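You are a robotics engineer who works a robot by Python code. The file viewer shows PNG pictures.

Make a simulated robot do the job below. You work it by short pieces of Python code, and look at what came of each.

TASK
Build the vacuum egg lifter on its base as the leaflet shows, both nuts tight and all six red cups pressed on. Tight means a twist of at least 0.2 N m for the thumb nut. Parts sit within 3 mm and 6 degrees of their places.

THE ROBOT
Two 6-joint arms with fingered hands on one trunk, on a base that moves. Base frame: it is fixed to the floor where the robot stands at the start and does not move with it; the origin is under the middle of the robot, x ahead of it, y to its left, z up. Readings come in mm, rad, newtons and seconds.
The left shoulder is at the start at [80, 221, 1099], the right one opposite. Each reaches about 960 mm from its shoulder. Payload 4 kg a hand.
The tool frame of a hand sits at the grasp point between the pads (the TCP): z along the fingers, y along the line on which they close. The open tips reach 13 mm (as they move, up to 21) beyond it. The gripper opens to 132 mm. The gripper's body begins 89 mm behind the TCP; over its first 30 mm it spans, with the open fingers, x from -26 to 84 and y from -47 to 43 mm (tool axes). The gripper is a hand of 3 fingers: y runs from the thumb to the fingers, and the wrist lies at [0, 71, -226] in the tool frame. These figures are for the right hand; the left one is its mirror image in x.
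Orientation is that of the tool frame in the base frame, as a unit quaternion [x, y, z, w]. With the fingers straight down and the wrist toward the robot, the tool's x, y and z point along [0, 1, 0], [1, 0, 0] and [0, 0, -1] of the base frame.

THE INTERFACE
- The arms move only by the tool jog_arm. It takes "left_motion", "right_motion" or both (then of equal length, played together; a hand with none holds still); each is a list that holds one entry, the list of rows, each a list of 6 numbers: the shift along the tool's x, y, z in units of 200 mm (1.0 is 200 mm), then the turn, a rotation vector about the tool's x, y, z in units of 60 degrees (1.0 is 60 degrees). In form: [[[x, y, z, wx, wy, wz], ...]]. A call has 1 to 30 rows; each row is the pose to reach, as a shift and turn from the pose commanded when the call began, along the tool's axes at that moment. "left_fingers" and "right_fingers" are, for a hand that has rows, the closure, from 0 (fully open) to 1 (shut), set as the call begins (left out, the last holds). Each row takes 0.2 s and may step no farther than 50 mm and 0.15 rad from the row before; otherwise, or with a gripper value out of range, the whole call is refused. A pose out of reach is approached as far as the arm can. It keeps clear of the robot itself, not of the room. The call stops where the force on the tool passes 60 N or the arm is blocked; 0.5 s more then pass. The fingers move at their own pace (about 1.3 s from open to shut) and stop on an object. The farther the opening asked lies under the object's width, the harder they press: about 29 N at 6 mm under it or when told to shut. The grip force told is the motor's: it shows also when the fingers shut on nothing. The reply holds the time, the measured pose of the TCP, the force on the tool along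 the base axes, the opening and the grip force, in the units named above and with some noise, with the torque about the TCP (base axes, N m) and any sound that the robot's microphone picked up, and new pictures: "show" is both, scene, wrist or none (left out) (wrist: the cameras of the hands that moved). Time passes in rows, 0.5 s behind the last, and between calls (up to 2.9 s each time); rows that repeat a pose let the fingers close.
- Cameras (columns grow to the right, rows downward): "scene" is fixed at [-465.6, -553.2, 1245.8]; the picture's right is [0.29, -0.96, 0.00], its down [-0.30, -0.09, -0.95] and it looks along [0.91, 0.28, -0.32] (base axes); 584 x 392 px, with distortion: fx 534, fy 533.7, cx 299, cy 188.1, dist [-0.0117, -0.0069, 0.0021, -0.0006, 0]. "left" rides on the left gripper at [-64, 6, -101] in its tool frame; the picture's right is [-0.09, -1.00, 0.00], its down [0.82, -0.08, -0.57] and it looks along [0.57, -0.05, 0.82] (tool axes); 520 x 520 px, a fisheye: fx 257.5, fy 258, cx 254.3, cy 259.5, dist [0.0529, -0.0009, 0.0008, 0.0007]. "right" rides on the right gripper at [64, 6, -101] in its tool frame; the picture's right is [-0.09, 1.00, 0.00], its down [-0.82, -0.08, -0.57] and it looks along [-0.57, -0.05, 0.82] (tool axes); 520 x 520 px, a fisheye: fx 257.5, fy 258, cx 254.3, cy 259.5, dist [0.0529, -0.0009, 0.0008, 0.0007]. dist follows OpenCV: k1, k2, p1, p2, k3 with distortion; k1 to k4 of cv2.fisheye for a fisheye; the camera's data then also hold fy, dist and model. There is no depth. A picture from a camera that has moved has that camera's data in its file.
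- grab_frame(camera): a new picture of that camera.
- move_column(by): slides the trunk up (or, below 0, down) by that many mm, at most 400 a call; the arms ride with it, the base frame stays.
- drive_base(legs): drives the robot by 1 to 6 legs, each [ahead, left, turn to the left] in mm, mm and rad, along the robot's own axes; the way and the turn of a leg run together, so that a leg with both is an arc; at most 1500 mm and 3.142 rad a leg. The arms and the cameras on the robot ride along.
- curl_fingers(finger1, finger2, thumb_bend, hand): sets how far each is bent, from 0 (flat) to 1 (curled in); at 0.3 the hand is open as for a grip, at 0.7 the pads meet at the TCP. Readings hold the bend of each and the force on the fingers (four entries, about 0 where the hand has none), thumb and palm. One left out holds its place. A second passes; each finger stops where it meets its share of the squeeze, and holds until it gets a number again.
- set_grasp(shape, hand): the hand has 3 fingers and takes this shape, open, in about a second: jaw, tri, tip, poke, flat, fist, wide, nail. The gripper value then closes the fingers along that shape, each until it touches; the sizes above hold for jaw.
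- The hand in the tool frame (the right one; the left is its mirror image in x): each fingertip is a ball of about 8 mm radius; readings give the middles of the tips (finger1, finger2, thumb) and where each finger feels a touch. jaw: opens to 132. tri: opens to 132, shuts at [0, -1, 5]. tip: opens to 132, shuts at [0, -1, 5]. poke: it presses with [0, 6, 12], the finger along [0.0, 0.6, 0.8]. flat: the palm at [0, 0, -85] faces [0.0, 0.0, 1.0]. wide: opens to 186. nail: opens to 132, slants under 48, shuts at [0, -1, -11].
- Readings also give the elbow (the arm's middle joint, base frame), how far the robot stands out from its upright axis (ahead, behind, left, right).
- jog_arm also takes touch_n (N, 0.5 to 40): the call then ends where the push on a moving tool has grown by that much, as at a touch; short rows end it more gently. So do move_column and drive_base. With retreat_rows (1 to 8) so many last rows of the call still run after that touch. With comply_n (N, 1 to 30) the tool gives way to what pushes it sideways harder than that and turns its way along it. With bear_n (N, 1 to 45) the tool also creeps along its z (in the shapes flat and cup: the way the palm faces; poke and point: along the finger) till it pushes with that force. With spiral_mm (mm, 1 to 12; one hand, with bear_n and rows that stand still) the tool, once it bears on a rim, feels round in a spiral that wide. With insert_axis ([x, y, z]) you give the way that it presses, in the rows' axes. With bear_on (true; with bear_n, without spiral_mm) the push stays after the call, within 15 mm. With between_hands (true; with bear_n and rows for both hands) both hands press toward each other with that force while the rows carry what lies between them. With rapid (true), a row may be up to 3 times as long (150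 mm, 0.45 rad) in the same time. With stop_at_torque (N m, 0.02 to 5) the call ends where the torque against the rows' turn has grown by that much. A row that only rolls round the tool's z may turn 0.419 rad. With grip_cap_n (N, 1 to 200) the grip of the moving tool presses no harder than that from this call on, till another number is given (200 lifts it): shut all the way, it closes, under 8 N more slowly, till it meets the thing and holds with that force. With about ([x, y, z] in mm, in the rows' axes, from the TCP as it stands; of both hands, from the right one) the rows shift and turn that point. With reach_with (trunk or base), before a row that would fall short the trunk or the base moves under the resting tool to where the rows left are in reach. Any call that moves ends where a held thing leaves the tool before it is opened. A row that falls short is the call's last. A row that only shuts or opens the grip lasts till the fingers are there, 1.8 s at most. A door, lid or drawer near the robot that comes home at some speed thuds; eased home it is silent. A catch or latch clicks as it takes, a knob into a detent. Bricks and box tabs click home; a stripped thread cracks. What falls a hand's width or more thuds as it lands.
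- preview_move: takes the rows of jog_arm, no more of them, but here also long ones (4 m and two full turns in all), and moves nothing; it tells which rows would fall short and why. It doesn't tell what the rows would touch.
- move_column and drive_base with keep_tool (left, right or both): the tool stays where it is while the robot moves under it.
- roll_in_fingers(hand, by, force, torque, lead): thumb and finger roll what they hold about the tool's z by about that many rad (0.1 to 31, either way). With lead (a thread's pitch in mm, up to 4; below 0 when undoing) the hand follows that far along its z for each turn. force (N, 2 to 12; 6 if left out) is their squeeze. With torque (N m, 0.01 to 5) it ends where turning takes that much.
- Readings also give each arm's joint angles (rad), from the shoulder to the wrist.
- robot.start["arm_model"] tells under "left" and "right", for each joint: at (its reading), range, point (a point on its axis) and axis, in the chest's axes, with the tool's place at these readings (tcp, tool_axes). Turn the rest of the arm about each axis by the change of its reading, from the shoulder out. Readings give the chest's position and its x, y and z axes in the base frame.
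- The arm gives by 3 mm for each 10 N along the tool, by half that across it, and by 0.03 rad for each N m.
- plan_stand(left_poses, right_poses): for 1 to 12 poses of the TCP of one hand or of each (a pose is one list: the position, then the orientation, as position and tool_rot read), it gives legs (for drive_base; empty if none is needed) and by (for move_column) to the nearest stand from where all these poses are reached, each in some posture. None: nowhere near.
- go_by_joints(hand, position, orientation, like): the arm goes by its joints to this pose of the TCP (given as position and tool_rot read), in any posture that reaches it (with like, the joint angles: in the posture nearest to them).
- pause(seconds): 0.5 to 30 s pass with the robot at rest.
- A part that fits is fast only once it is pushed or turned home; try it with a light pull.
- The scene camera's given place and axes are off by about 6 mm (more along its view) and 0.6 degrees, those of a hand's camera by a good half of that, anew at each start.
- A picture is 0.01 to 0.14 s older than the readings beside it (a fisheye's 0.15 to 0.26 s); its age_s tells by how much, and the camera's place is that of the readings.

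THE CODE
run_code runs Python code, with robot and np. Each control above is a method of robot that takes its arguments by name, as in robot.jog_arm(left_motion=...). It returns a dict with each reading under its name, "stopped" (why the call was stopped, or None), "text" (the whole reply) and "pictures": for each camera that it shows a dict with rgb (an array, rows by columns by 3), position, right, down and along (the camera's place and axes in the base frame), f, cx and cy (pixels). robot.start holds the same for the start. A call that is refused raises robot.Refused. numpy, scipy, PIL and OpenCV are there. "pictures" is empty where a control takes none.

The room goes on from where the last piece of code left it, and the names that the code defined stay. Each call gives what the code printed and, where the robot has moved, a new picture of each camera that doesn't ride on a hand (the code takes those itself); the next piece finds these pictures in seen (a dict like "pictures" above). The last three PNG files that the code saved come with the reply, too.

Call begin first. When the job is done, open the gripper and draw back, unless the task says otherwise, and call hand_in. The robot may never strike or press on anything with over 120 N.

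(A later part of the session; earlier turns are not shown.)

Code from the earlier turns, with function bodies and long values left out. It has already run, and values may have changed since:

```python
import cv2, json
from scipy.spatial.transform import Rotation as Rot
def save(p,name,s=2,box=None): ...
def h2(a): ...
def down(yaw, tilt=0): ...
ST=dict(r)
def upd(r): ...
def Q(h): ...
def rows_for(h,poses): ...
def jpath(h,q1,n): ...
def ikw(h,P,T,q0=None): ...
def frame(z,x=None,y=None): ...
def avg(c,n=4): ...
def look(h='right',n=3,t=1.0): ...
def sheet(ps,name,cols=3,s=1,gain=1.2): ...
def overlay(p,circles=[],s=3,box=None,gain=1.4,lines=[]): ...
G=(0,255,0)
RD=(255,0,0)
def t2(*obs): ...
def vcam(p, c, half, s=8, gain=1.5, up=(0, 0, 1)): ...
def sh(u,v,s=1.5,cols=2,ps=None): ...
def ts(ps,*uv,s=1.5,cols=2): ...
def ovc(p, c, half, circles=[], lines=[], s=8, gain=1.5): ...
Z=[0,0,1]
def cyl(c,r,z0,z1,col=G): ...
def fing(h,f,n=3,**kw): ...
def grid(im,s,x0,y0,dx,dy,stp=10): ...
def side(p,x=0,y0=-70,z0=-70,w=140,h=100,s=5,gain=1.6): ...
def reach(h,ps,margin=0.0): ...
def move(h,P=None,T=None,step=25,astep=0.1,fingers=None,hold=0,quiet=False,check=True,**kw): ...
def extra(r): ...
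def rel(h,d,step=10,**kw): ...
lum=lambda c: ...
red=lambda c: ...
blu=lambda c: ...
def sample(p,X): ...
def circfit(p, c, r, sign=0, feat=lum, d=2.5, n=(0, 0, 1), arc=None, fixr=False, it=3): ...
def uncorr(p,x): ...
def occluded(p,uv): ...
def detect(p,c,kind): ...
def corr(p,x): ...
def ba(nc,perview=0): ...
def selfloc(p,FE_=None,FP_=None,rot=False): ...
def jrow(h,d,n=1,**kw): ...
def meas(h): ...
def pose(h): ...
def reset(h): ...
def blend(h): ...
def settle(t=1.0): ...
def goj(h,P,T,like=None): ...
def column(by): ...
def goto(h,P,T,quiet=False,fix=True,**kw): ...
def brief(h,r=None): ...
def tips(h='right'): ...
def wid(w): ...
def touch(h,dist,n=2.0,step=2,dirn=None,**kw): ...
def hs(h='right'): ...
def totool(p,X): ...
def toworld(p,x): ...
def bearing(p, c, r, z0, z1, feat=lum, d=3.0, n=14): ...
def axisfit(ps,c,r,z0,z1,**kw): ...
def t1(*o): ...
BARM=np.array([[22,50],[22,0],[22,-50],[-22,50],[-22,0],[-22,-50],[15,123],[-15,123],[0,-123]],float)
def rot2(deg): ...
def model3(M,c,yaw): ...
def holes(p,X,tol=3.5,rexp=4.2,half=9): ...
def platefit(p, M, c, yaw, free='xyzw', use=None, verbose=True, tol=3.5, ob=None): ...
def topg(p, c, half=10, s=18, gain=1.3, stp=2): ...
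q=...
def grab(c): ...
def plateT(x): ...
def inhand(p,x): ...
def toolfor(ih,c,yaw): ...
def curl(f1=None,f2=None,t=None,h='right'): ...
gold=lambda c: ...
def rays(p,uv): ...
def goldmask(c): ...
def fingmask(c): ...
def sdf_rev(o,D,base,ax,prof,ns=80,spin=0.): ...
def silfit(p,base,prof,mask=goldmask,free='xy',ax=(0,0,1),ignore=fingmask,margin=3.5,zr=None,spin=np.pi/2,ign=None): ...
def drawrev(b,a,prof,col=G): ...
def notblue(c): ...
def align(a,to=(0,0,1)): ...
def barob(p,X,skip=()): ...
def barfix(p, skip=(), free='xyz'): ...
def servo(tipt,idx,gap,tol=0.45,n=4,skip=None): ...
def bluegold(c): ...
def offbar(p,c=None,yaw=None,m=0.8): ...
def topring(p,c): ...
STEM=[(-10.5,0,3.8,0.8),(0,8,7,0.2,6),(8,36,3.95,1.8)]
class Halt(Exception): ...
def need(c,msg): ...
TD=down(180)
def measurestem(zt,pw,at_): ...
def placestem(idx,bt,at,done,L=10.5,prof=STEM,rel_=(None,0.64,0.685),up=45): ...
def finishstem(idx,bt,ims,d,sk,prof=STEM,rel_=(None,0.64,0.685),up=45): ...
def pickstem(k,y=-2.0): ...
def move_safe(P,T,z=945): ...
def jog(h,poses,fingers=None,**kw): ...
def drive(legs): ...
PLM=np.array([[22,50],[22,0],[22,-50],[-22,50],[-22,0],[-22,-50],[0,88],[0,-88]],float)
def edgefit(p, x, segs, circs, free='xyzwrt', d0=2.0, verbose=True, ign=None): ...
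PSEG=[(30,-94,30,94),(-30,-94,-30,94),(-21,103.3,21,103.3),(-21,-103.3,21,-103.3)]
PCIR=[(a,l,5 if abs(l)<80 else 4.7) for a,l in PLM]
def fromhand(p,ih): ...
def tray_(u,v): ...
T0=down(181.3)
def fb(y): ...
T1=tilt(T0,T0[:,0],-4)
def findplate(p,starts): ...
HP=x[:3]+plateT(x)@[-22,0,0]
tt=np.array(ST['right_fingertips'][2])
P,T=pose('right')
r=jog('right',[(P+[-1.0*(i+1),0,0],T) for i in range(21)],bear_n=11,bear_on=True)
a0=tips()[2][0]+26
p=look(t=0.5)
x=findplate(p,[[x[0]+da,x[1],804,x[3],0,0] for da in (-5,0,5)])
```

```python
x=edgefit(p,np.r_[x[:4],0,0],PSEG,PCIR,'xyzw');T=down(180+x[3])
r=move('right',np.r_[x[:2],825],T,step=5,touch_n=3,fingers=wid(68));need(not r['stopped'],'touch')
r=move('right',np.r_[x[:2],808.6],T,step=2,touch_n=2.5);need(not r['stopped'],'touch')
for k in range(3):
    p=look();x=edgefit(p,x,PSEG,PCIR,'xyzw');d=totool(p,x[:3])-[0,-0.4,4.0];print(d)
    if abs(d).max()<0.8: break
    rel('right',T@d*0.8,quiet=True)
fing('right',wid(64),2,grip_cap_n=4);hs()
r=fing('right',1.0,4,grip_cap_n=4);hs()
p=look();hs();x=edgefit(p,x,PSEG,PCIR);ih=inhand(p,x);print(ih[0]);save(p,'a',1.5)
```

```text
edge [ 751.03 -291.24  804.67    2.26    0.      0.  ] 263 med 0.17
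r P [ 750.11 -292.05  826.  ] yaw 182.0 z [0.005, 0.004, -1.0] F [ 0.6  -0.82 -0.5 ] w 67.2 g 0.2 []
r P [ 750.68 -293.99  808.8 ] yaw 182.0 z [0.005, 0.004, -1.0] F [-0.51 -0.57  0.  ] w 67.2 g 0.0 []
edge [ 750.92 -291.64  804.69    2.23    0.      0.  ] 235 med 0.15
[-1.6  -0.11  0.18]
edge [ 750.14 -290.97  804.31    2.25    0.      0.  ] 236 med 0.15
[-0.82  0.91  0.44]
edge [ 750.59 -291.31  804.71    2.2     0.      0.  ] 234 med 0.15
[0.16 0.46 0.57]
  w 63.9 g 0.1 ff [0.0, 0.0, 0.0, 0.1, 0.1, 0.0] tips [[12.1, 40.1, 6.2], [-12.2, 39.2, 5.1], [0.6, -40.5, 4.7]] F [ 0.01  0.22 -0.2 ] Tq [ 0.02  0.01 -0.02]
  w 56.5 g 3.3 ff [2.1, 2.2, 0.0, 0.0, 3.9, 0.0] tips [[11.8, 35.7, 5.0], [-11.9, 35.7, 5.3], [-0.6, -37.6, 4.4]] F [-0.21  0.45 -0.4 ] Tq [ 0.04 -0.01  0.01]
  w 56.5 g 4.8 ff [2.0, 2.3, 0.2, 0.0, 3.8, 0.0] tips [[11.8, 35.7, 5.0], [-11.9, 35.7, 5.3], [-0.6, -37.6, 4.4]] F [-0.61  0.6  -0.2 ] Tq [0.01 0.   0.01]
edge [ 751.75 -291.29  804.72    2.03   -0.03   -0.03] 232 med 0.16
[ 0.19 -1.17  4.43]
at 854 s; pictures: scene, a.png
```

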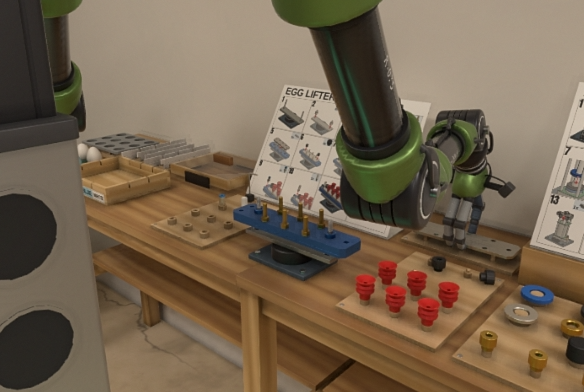

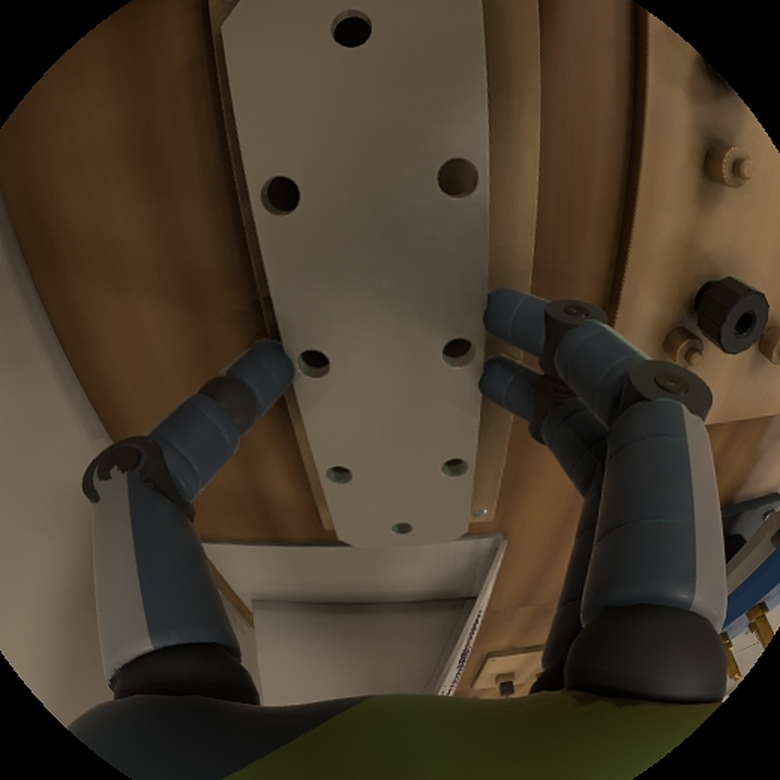

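```python
r=fing('right',1.0,3,grip_cap_n=6);hs()
p=look();x=edgefit(p,fromhand(p,ih),PSEG,PCIR);ih=inhand(p,x);print(ih[0])
rel('right',[0,0,4],step=1,quiet=True)
for k in range(3):
    p=look(t=2);x=edgefit(p,fromhand(p,ih),PSEG,PCIR);ih=inhand(p,x);print(ih[0],np.degrees(Rot.from_matrix(ih[1]@down(180)).as_rotvec()));hs()
save(p,'a',1.5)
```

```text
w 56.0 g 6.3 ff [2.7, 2.6, 0.0, 0.1, 5.8, 0.0] tips [[12.2, 37.4, 5.4], [-11.9, 37.2, 5.3], [-0.6, -37.6, 4.4]] F [ 0.01  0.22 -0.8 ] Tq [0.   0.01 0.01]
edge [ 751.56 -291.24  804.7     2.04   -0.11   -0.1 ] 237 med 0.16
[ 0.16 -0.85  4.48]
edge [ 750.49 -291.32  807.57    2.07   -0.3    -1.65] 228 med 0.15
[ 0.14 -0.73  4.78] [-0.05  1.9  -0.04]
  w 56.1 g 6.2 ff [2.8, 2.6, 0.0, 0.1, 5.3, 0.0] tips [[12.2, 37.4, 5.4], [-11.9, 37.2, 5.3], [-0.4, -36.1, 3.9]] F [-0.45  0.01 -0.4 ] Tq [-0.01 -0.    0.01]
edge [ 750.48 -291.32  807.54    2.07   -0.31   -1.64] 229 med 0.15
[ 0.14 -0.73  4.78] [-0.04  1.89 -0.04]
  w 56.1 g 6.0 ff [2.4, 3.0, 0.1, 0.1, 5.5, 0.0] tips [[12.2, 37.4, 5.4], [-11.9, 37.2, 5.3], [-0.4, -36.1, 3.9]] F [-1.02 -1.14 -2.6 ] Tq [ 0.01  0.   -0.01]
edge [ 750.52 -291.35  807.43    1.98   -0.23   -0.1 ] 229 med 0.16
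[ 0.17 -0.76  4.89] [-0.06  0.35  0.05]
  w 56.0 g 5.9 ff [2.4, 3.1, 0.0, 0.0, 5.5, 0.0] tips [[12.2, 37.4, 5.4], [-11.9, 37.2, 5.3], [-0.4, -36.1, 3.9]] F [ 0.65 -0.69 -2.  ] Tq [ 0.01 -0.02  0.  ]
at 863 s; pictures: scene, a.png
```

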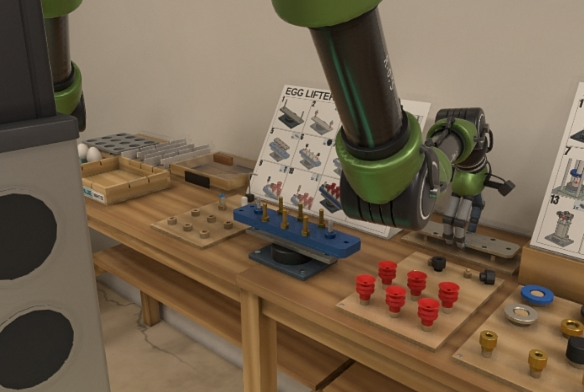

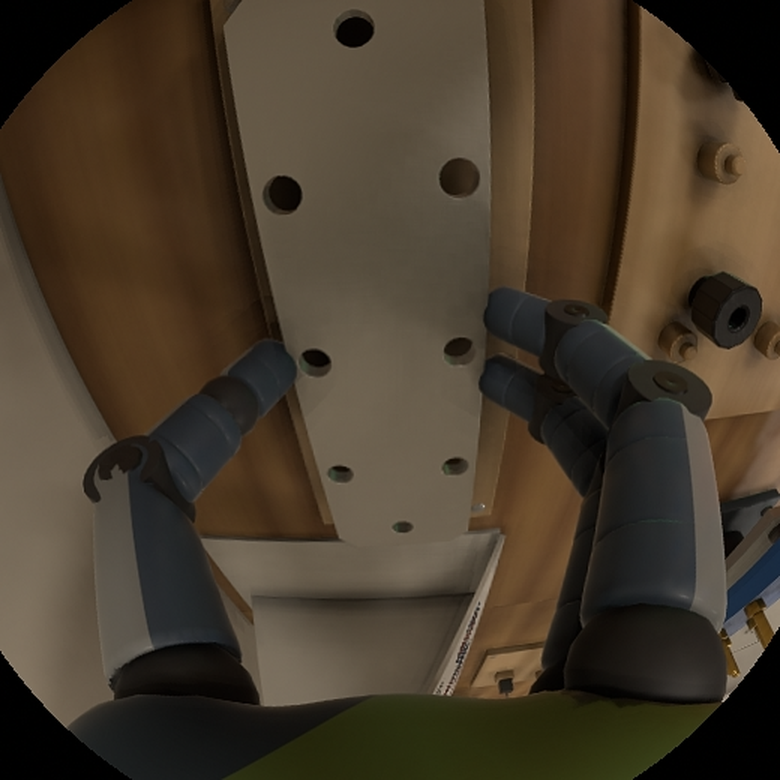

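```python
def watch(n,t=1.5):
    global ih,x,p
    for k in range(n):
        p=look(t=t,n=1);x=edgefit(p,fromhand(p,ih),PSEG,PCIR,d0=3,verbose=False);ih=inhand(p,x);print(ST['clock'],ih[0],np.degrees(Rot.from_matrix(ih[1]@down(180)).as_rotvec()),x[3:],ST['right_finger forces'],ST['right_wrist_force'][2])
watch(2);rel('right',[0,0,5],step=1,quiet=True);watch(6)
```

```text
864.4 [ 0.17 -0.76  4.91] [-0.05  0.35  0.06] [ 1.98 -0.24 -0.1 ] [2.5, 3.1, 0.1, 0.0, 5.5, 0.0] -1.7
865.9 [ 0.18 -0.77  4.89] [-0.05  0.34  0.06] [ 1.97 -0.24 -0.09] [2.5, 3.0, 0.0, 0.0, 5.5, 0.0] -2.1
868.7 [ 0.18 -0.76  4.91] [-0.07  0.32  0.05] [ 1.94 -0.21 -0.06] [2.6, 3.1, 0.0, 0.0, 5.6, 0.0] -2.1
870.2 [ 0.18 -0.75  4.89] [-0.07  0.33  0.05] [ 1.94 -0.21 -0.07] [2.5, 3.1, 0.0, 0.0, 5.4, 0.0] -2.9
871.7 [ 0.19 -0.74  4.89] [-0.02  0.33  0.06] [ 1.93 -0.26 -0.07] [2.5, 3.1, 0.0, 0.0, 5.5, 0.0] -2.4
873.2 [ 0.18 -0.75  4.91] [-0.06  0.33  0.05] [ 1.94 -0.22 -0.07] [2.5, 3.1, 0.0, 0.1, 5.5, 0.0] -1.9
874.7 [ 0.17 -0.75  4.9 ] [-0.04  0.35  0.05] [ 1.94 -0.24 -0.09] [2.5, 3.1, 0.0, 0.1, 5.4, 0.1] -3.0
876.2 [ 0.18 -0.75  4.91] [-0.01  0.33  0.06] [ 1.93 -0.27 -0.07] [2.4, 3.1, 0.0, 0.0, 5.6, 0.0] -1.4
at 876 s; pictures: scene
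```

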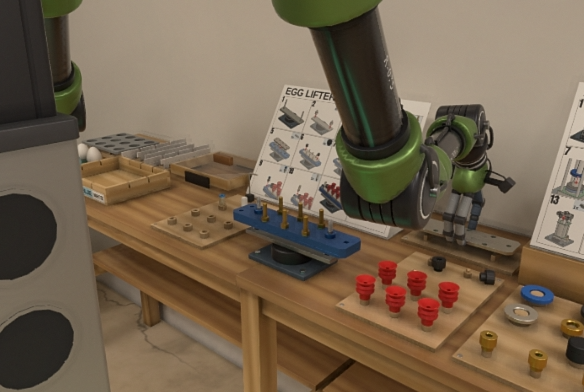

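```python
T=pose('right')[1]
move('right',[748,-292,860],T,step=5,quiet=True);move('right',[720,-292,930],T,step=7,quiet=True)
move('right',[580,-260,930],T,step=8,quiet=True);watch(1)
move('right',[565,-100,930],down(181.3),step=8,quiet=True);watch(1)
p=look(t=0.5);xb=barfix(p,skip=range(6),free='xyw');X=model3(BARM,xb[:3],xb[3])
save(overlay(p,sum([drawrev(c,np.array([0,0,1.]),STEM[2:]) for c in X[:6]],[])+[(c,4,Z,RD) for c in X[6:]],2),'a',1)
```

```text
887.0 [ 0.14 -0.79  5.92] [-0.8   0.03  0.14] [1.86 0.49 0.16] [2.4, 2.9, 0.0, 0.0, 5.3, 0.1] -2.1
893.2 [ 0.21 -0.81  5.97] [-1.1   0.02  0.14] [ 1.33  0.99 -0.05] [2.4, 2.9, 0.0, 0.1, 5.0, 0.1] -1.3
fit [487.22 -73.62 853.4    1.3    0.     0.  ] [6, 8] rms 0.22
at 894 s; pictures: scene, a.png
```

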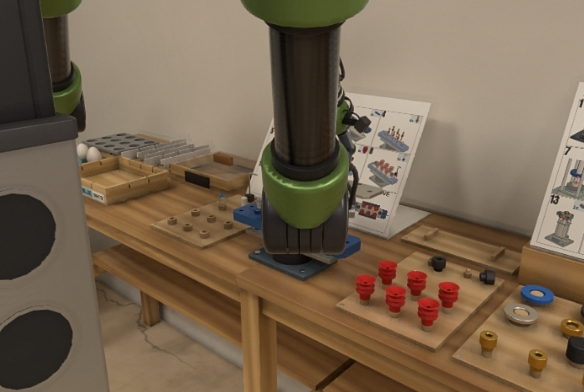

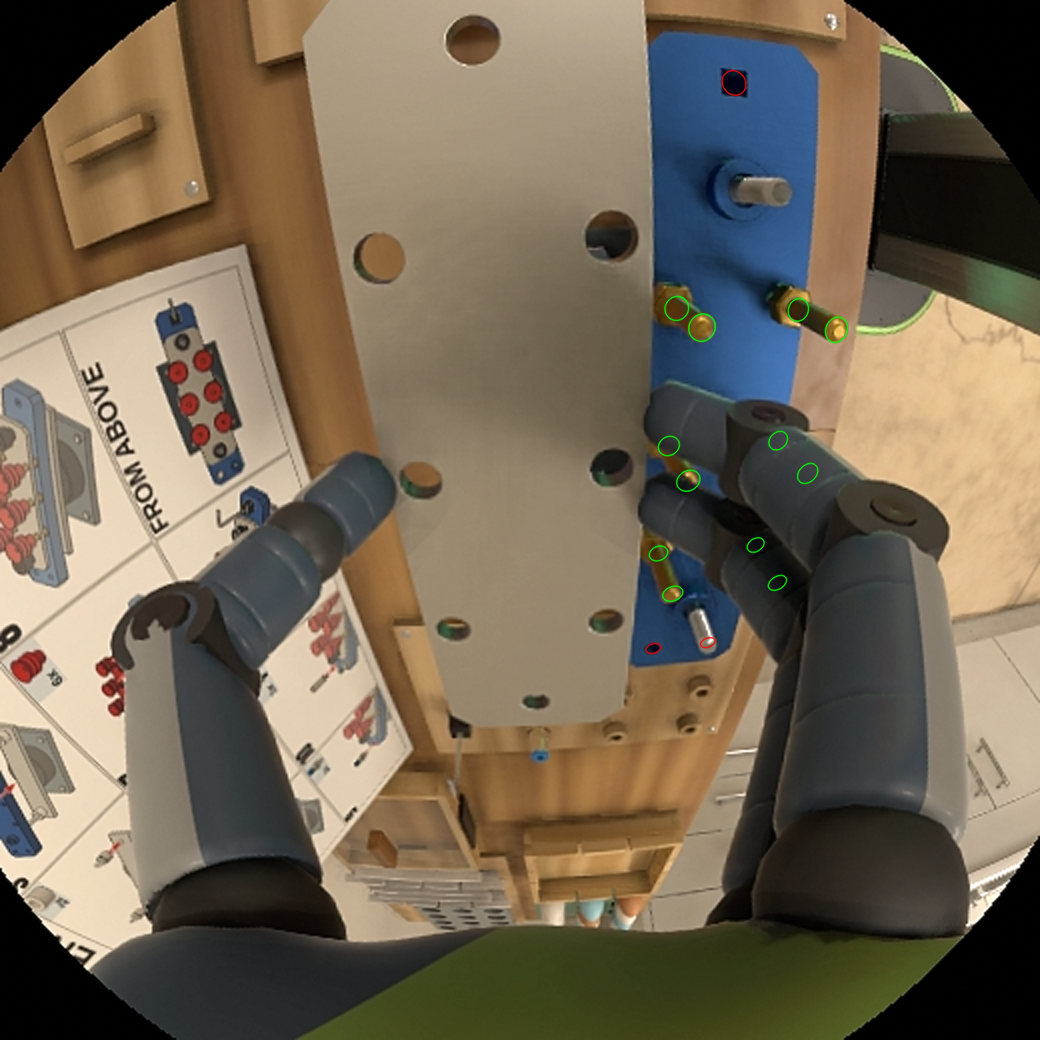

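```python
PC=np.array([487.5,-73.6])
P,T=toolfor(ih,np.r_[PC,918],1.3);move('right',P,T,step=5,astep=0.02,quiet=True);watch(1,1)
P,T=toolfor(ih,np.r_[PC,899.5],1.3);move('right',P,T,step=3,astep=0.02,quiet=True);watch(1,1)
p=look(t=0.5);print(x)
X=model3(PLM,np.r_[PC,889.4],1.3);X[6:,2]=885
sheet([ovc(p,X[i]+[0,0,6],10,[(X[i],2.3 if i<6 else 2.9,Z,G),(X[i]-[0,0,2],4,Z,G)],s=22) for i in (2,5,7)],'a',3,1,1)
S=avg('scene',3);save(S,'b',6,(220,170,400,290))
```

```text
r P [535.15 -90.18 928.2 ] yaw 181.5 z [0.002, -0.001, -1.0] F [-0.21  0.68  0.6 ] w 36.0 g 0.0 ['heard: thud', 'stopped in row 9 (right hand): the held thing left the tool; the commanded pose is now the measured one']
896.8 [-1.91  0.21  8.74] [-0.31  0.07  1.34] [ 0.18  0.2  -0.11] [0.2, 0.0, 0.0, 0.0, 0.1, 0.0] -0.3
901.9 [-2.64 -1.09  9.04] [-0.2  -1.29  1.38] [ 1.11 -0.05  1.46] [0.0, 0.0, 0.1, 0.1, 0.1, 0.0] 0.0
[488.   -71.9  899.94   1.11  -0.05   1.46]
at 902 s; pictures: scene, a.png, b.png
```

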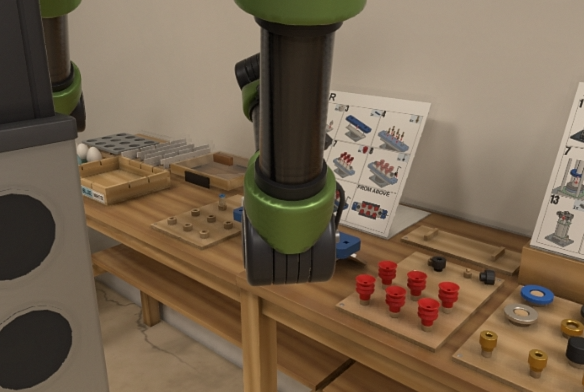

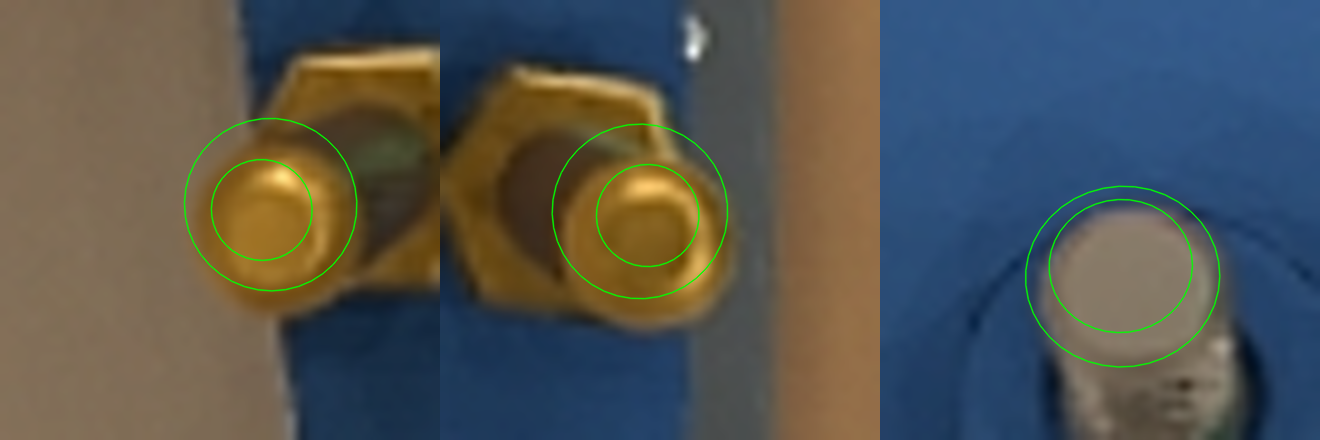

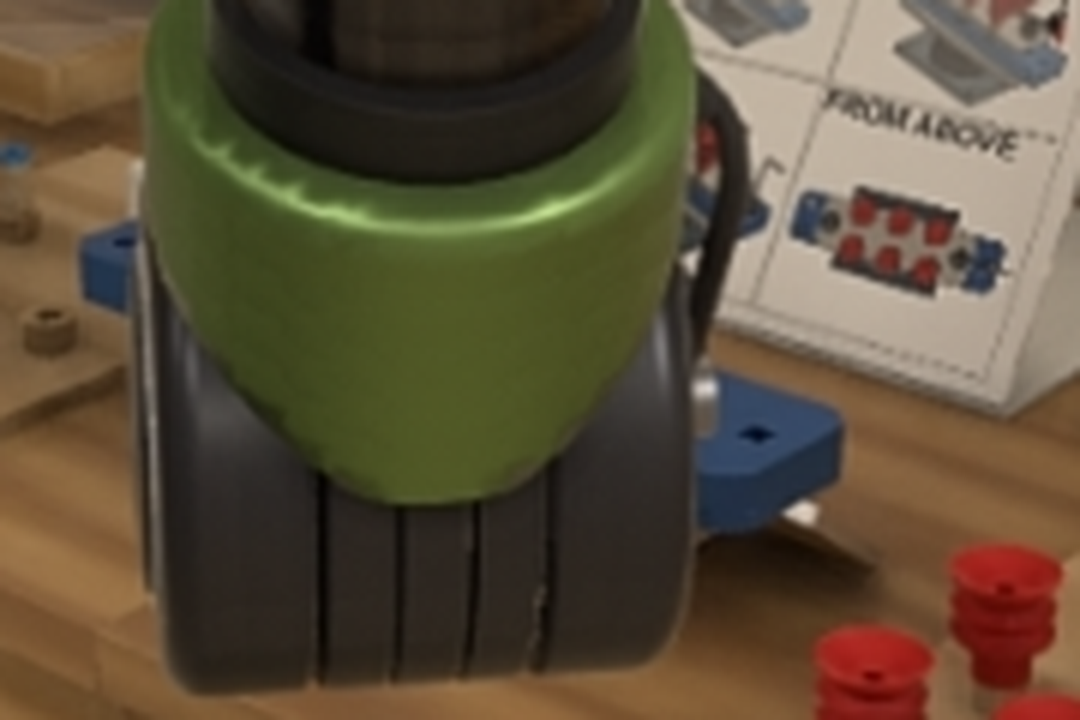

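```python
_move=move
def move(h,*a,**kw):
    r=_move(h,*a,**kw)
    if r['stopped'] and 'touch_n' not in kw and 'bear_n' not in kw and 'stop_at_torque' not in kw: raise Halt(r['stopped'])
    return r
hs();rel('right',[0,0,40],step=8,quiet=True)
goto('right',[550,-80,945],TD,fingers=0);p=look(t=0.5);save(p,'a',2)
```

```text
w 0.0 g 5.5 ff [0.0, 0.0, 0.0, 0.0, 0.0, 0.1] tips [[11.6, 3.7, 4.4], [-12.1, 2.6, 4.3], [0.3, -5.4, 2.8]] F [-0.52  0.64 -0.6 ] Tq [ 0.04 -0.02  0.01]
r P [551.15 -80.96 944.3 ] yaw 180.2 z [-0.002, 0.001, -1.0] F [-0.17  0.36  0.8 ] w 131.0 g 0.0
at 908 s; pictures: scene, a.png
```

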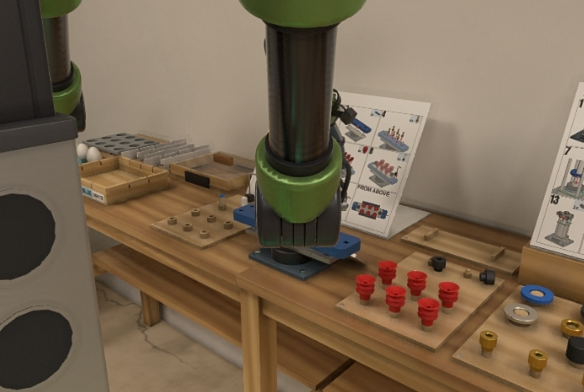

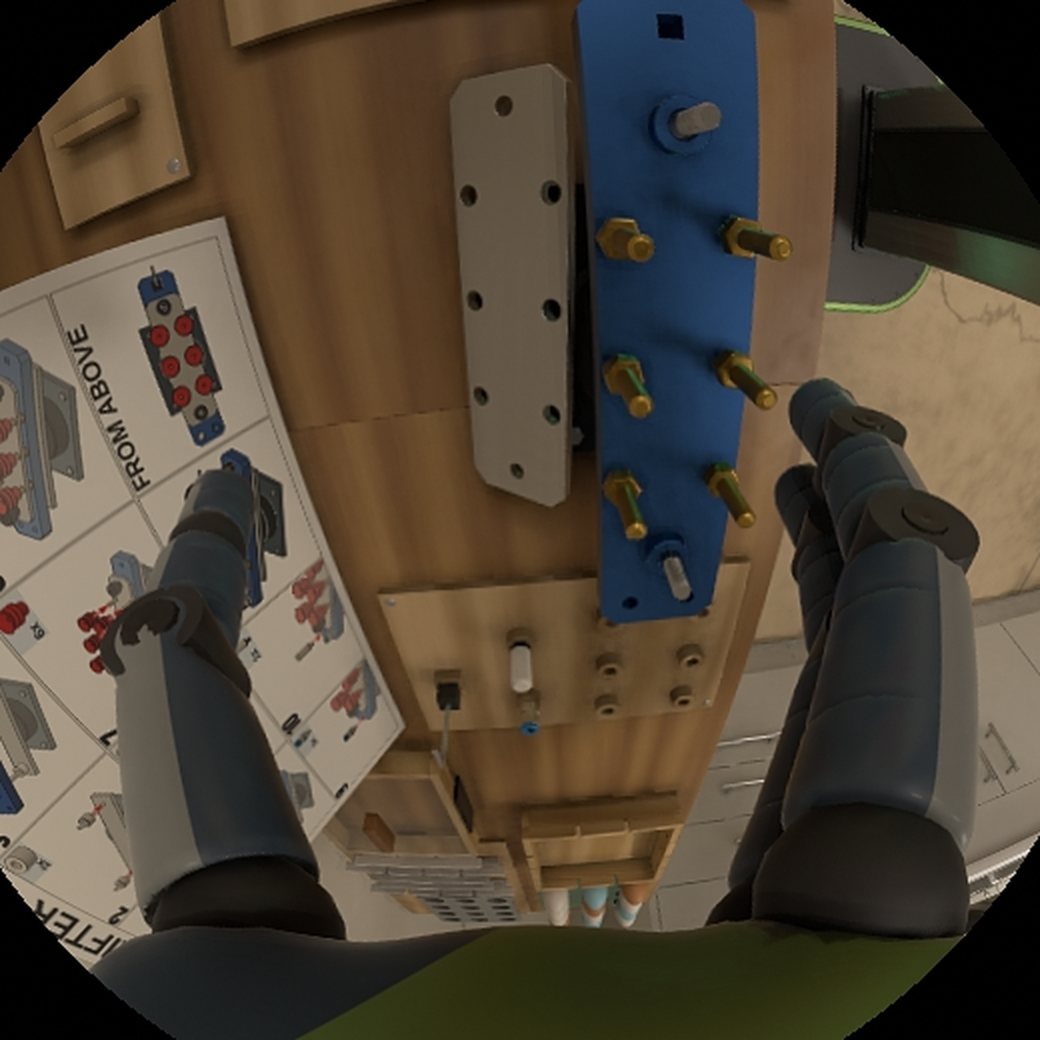

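```python
x=findplate(p,[[a0,l0,796,y0,r0,0] for a0 in (548,556) for l0 in (-88,-80) for y0 in (2,6) for r0 in (20,28)]);XP=x.copy()
save(overlay(p,[(x[:3]+plateT(x)@[a,l,0],r,plateT(x)[:,2],G) for a,l,r in PCIR],3,(180,0,400,300)),'a',1)
TL=frame([0,-0.82,-0.57],x=[0,-0.57,0.82])
for P in ([480,30,1010],[430,30,1010]): print(np.array(ikw('left',P,TL)).round(2).tolist())
print(Q('left'))
```

```text
edge [550.05 -90.17 800.95  -2.94  37.49   1.95] 264 med 0.18
score 299.9451
[[0.6, -0.0, 0.0, 2.19, 1.09, -1.68, -2.92], [0.6, -0.0, 0.0, 2.19, -2.05, 1.68, 0.22]]
[[0.69, -0.1, 0.0, 2.3, 1.14, -1.75, -2.95], [0.69, -0.1, 0.0, 2.3, -2.0, 1.75, 0.19]]
[ 1.2   0.65  0.    1.66 -0.54 -1.9  -0.83]
at 908 s; pictures: a.png
```

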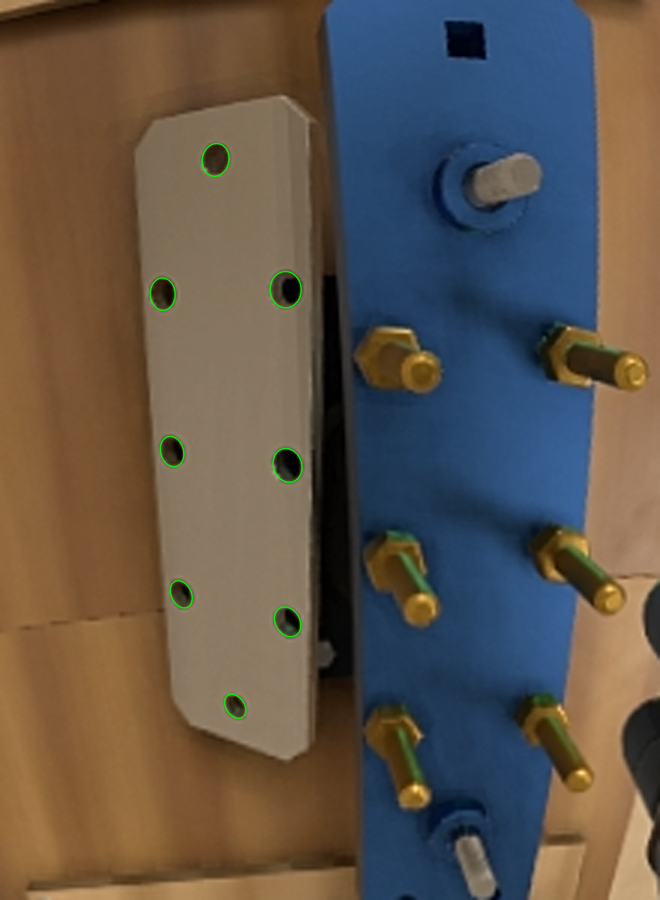

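```python
move('right',[500,-140,1020],TD,quiet=True)
s=ikw('left',[440,300,1080],TL);print(np.array(s).round(2))
try:
    r=goj('left',[440,300,1080],TL,like=s[0] if len(s)==1 else min(s,key=lambda q:abs(q-Q('left')).sum()));brief('left',r);print(Q('left'))
except robot.Refused as e: print(e)
```

```text
[]
Traceback (most recent call last):
  File "code112", line 5, in <module>
    r=goj('left',[440,300,1080],TL,like=s[0] if len(s)==1 else min(s,key=lambda q:abs(q-Q('left')).sum()));brief('left',r);print(Q('left'))
                                                               ~~~^^^^^^^^^^^^^^^^^^^^^^^^^^^^^^^^^^^^^^^
ValueError: min() iterable argument is empty
at 910 s; pictures: scene
```

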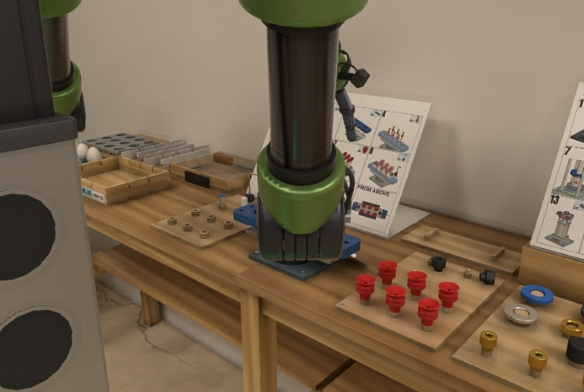

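```python
for P in ([500,150,1060],[500,60,1030],[500,-10,1020]):
    for y in (0,20,40):
        print(P,y,np.array(ikw('left',P,rot2(y)@TL)).round(2).tolist())
for y in (180,200,205): print(y,ikw('right',[520,-80,1020],down(y),Q('right')))
```

```text
[500, 150, 1060] 0 [[0.8, 0.29, 0.0, 1.98, 1.22, -1.86, -2.92], [0.8, 0.29, 0.0, 1.98, -1.93, 1.86, 0.23]]
[500, 150, 1060] 20 [[0.85, 0.15, 0.0, 2.19, 1.05, -1.69, -2.76], [0.85, 0.15, 0.0, 2.19, -2.1, 1.69, 0.38]]
[500, 150, 1060] 40 [[0.84, -0.02, 0.0, 2.39, 0.8, -1.51, -2.58], [0.84, -0.02, 0.0, 2.39, -2.34, 1.51, 0.56]]
[500, 60, 1030] 0 [[0.63, 0.11, 0.0, 2.13, 1.11, -1.73, -2.89], [0.63, 0.11, 0.0, 2.12, -2.03, 1.73, 0.25]]
[500, 60, 1030] 20 [[0.65, -0.06, 0.0, 2.32, 0.92, -1.53, -2.74], [0.65, -0.06, 0.0, 2.32, -2.23, 1.53, 0.4]]
[500, 60, 1030] 40 [[0.59, -0.24, 0.0, 2.49, 0.61, -1.29, -2.51], [0.59, -0.24, 0.0, 2.49, -2.53, 1.29, 0.63]]
[500, -10, 1020] 0 [[0.46, 0.01, 0.0, 2.22, 1.02, -1.6, -2.84], [0.46, 0.01, 0.0, 2.22, -2.13, 1.61, 0.3]]
[500, -10, 1020] 20 [[0.44, -0.17, 0.0, 2.4, 0.77, -1.38, -2.66], [0.44, -0.17, 0.0, 2.4, -2.37, 1.38, 0.49]]
[500, -10, 1020] 40 [[0.3, -0.35, 0.0, 2.54, 0.37, -1.13, -2.33], [0.3, -0.35, 0.0, 2.54, -2.77, 1.13, 0.81]]
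180 (array([-0.81,  0.46,  0.  ,  1.92, -0.5 , -1.82, -2.59]), np.float64(2.477188348362393e-07))
200 (array([-0.77,  0.43,  0.  ,  1.97, -0.27, -1.74, -2.86]), np.float64(5.128992827918011e-07))
205 (array([-0.75,  0.42,  0.  ,  1.98, -0.2 , -1.72, -2.92]), np.float64(1.2350709727964354e-06))
at 910 s; pictures: none, as the robot has not moved
```

```python
TL=rot2(20)@frame([0,-0.82,-0.57],x=[0,-0.57,0.82])
r=goj('left',[500,150,1060],TL,like=[0.85,0.15,0,2.19,1.05,-1.69,-2.76]);brief('left',r);print(Q('left'))
move('right',[520,-110,1030],down(200),quiet=True,fingers=wid(57))
move('left',[490,-30,1020],TL,step=15)
settle();q=avg('left',4);save(overlay(q,[(t,8,None,G) for t in tips()],2),'a',1)
```

```text
Traceback (most recent call last):
  File "code114", line 3, in <module>
    r=goj('left',[500,150,1060],TL,like=[0.85,0.15,0,2.19,1.05,-1.69,-2.76]);brief('left',r);print(Q('left'))
  File "code32", line 28, in goj
    r=upd(robot.go_by_joints(**a));reset(h);return r
          ~~~~~~~~~~~~~~~~~~^^^^^
Refused: it found no way there; nothing moved
at 910 s; pictures: scene
```

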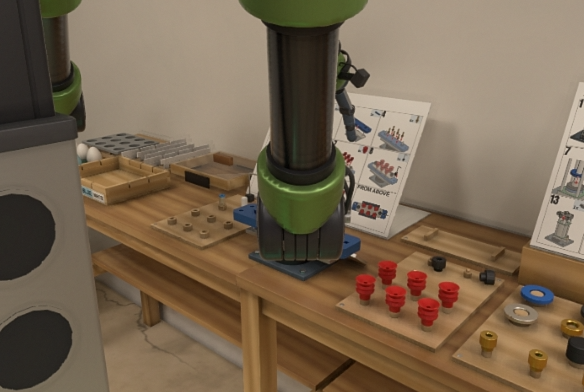

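```python
reset('left');qa=np.array([0.95,0.45,0,2.0,1.05,-1.69,-2.76]);qb=np.array([0.85,0.15,0,2.19,1.05,-1.69,-2.76])
ps=jpath('left',qa,30);print(np.array([P for P,T in ps])[::3]);print(robot.preview_move(left_motion=[rows_for('left',ps)])['text'])
```

```text
[[ 342.31  674.18 1086.93]
 [ 397.99  640.21 1079.66]
 [ 445.79  598.15 1078.11]
 [ 484.01  550.8  1080.97]
 [ 512.14  501.03 1086.82]
 [ 530.69  451.48 1094.33]
 [ 541.07  404.25 1102.41]
 [ 545.21  360.74 1110.38]
 [ 545.26  321.56 1118.02]
 [ 543.18  286.57 1125.57]]
every row is in reach
left fingertips at the last pose, as now bent (base frame): [[531.0, 13.0, 1110.0], [529.0, -2.0, 1129.0], [678.0, 7.0, 1136.0]]
at 910 s; pictures: scene
```

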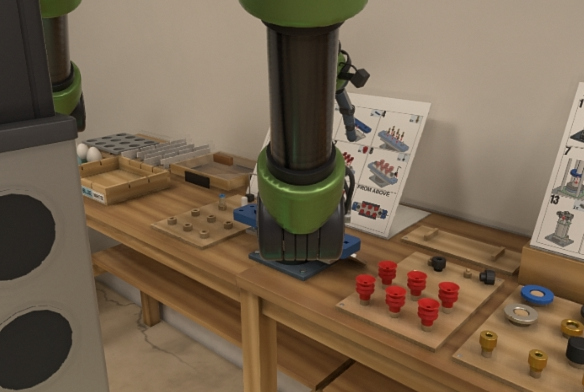

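```python
r=jog('left',ps);brief('left',r);need(not r['stopped'],'stop')
move('right',[520,-110,1030],down(200),quiet=True,fingers=wid(57))
move('left',[500,100,1050],TL,quiet=True)
move('left',[492,-20,1020],TL,step=15)
settle();q=avg('left',4);save(overlay(q,[(t,8,None,G) for t in tips()],2),'a',1)
```

```text
l P [ 543.07  263.61 1133.7 ] yaw 205.5 z [0.399, -0.684, -0.611] F [-0.2  -0.76  0.  ] w 131.8 g 0.0 []
l P [ 494.33  -22.05 1020.3 ] yaw 200.2 z [0.283, -0.769, -0.573] F [ 0.94  0.11 -0.3 ] w 131.8 g 0.0 []
at 923 s; pictures: scene, a.png
```

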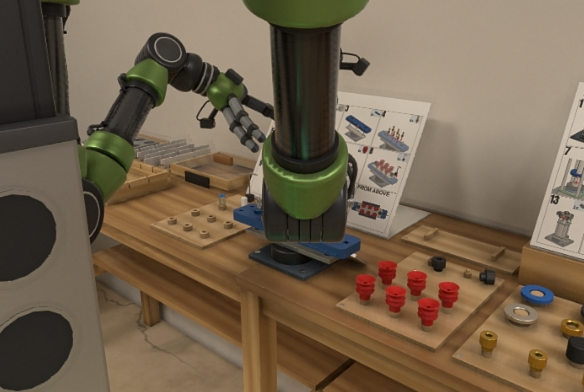

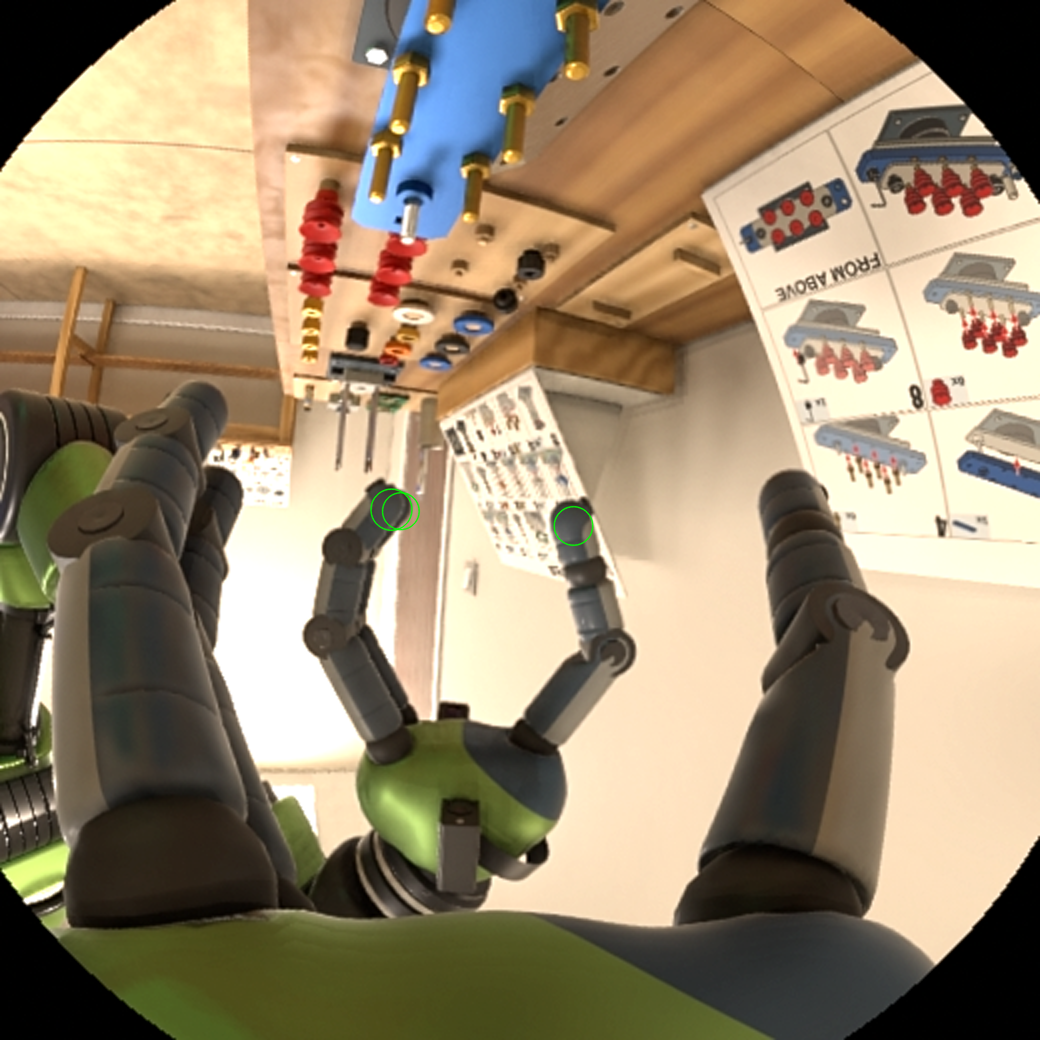

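```python
move('left',[505,-55,1002],TL,step=10)
ims=[];PROF={}
for shp,w in (('jaw',57),('jaw',26),('jaw',10),('nail',57),('nail',40),('nail',20)):
    if ST['right_shape']!=shp: upd(robot.set_grasp(shape=shp,hand='right'))
    fing('right',wid(w));settle();q=avg('left',4);q['pose']=pose('right');PROF[shp,w]=q;print(shp,w,ST['right_width'],ST['right_fingertips'])
    im=side(q,-12,-65,-50,130,75,6,1.0);im[:,:390]=side(q,0,-65,-50,130,75,6,1.0)[:,:390]
    for t in ST['right_fingertips'][1:]: cv2.circle(im,(int((t[1]+65)*6),int((t[2]+50)*6)),3,(255,0,0),-1)
    ims.append(im)
upd(robot.set_grasp(shape='jaw',hand='right'))
sheet(ims,'a',2,1,1)
```

```text
l P [ 502.58  -54.4  1001.5 ] yaw 199.7 z [0.275, -0.772, -0.572] F [ 0.99  0.24 -1.4 ] w 131.8 g 0.0 []
jaw 57 57.0 [[12.4, 36.1, 5.0], [-11.6, 36.1, 5.2], [-0.1, -37.4, 4.2]]
jaw 26 24.6 [[12.0, 21.1, 4.7], [-12.4, 21.2, 5.8], [0.1, -22.1, 4.3]]
jaw 10 10.5 [[12.6, 12.6, 5.7], [-11.7, 13.5, 4.4], [-0.1, -13.7, 3.5]]
nail 57 57.3 [[12.2, 36.5, -4.7], [-12.0, 35.9, -4.4], [0.3, -37.7, -6.0]]
nail 40 40.4 [[12.7, 27.8, -11.4], [-12.3, 28.4, -11.7], [-0.1, -28.4, -12.6]]
nail 20 19.8 [[11.5, 17.9, -10.8], [-12.4, 17.6, -10.7], [-0.3, -18.3, -12.7]]
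at 942 s; pictures: scene, a.png
```

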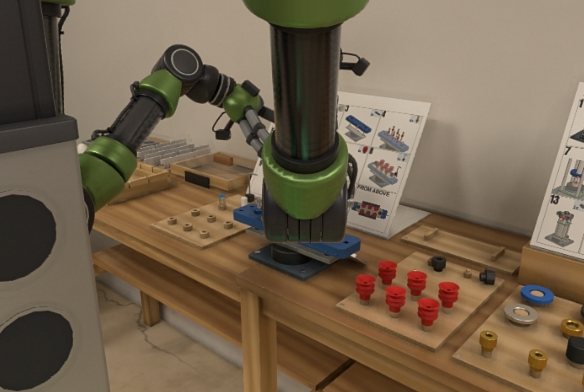

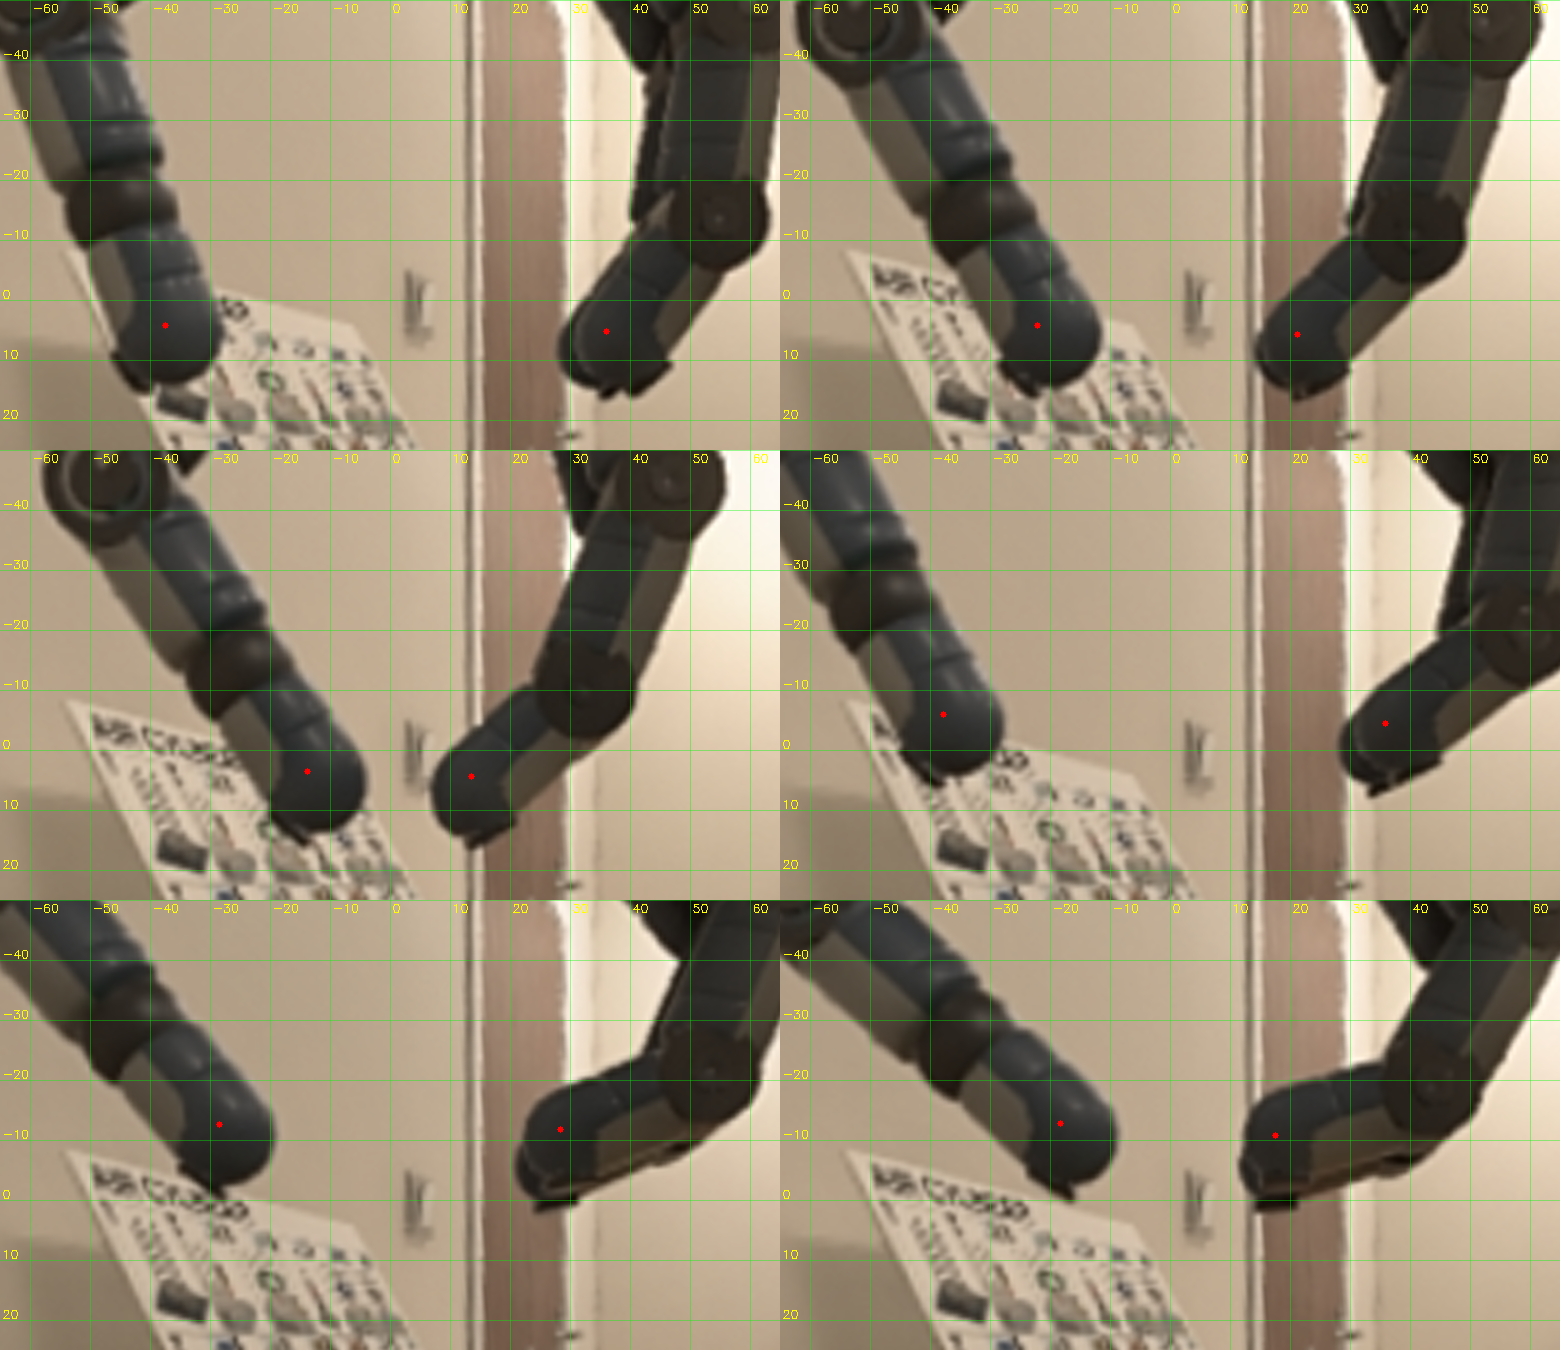

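```python
import inspect
print(pose('right'),pose('left'))
```

```text
(array([ 520.31, -109.78, 1029.62]), array([[ 0.34, -0.94,  0.  ],
       [-0.94, -0.34, -0.  ],
       [ 0.  , -0.  , -1.  ]])) (array([ 503.74,  -54.72, 1001.75]), array([[ 0.19, -0.94,  0.28],
       [-0.54, -0.34, -0.77],
       [ 0.82,  0.  , -0.57]]))
at 942 s; pictures: none, as the robot has not moved
```

```python
pr=avg('right',2);pl=avg('left',2);ps=grab('scene')
save(np.clip(pr['rgb']*1.3,0,255).astype(np.uint8),'r',2);save(np.clip(pl['rgb']*1.3,0,255).astype(np.uint8),'l',2);save(ps,'s',2)
```

```text
at 942 s; pictures: r.png, l.png, s.png
```

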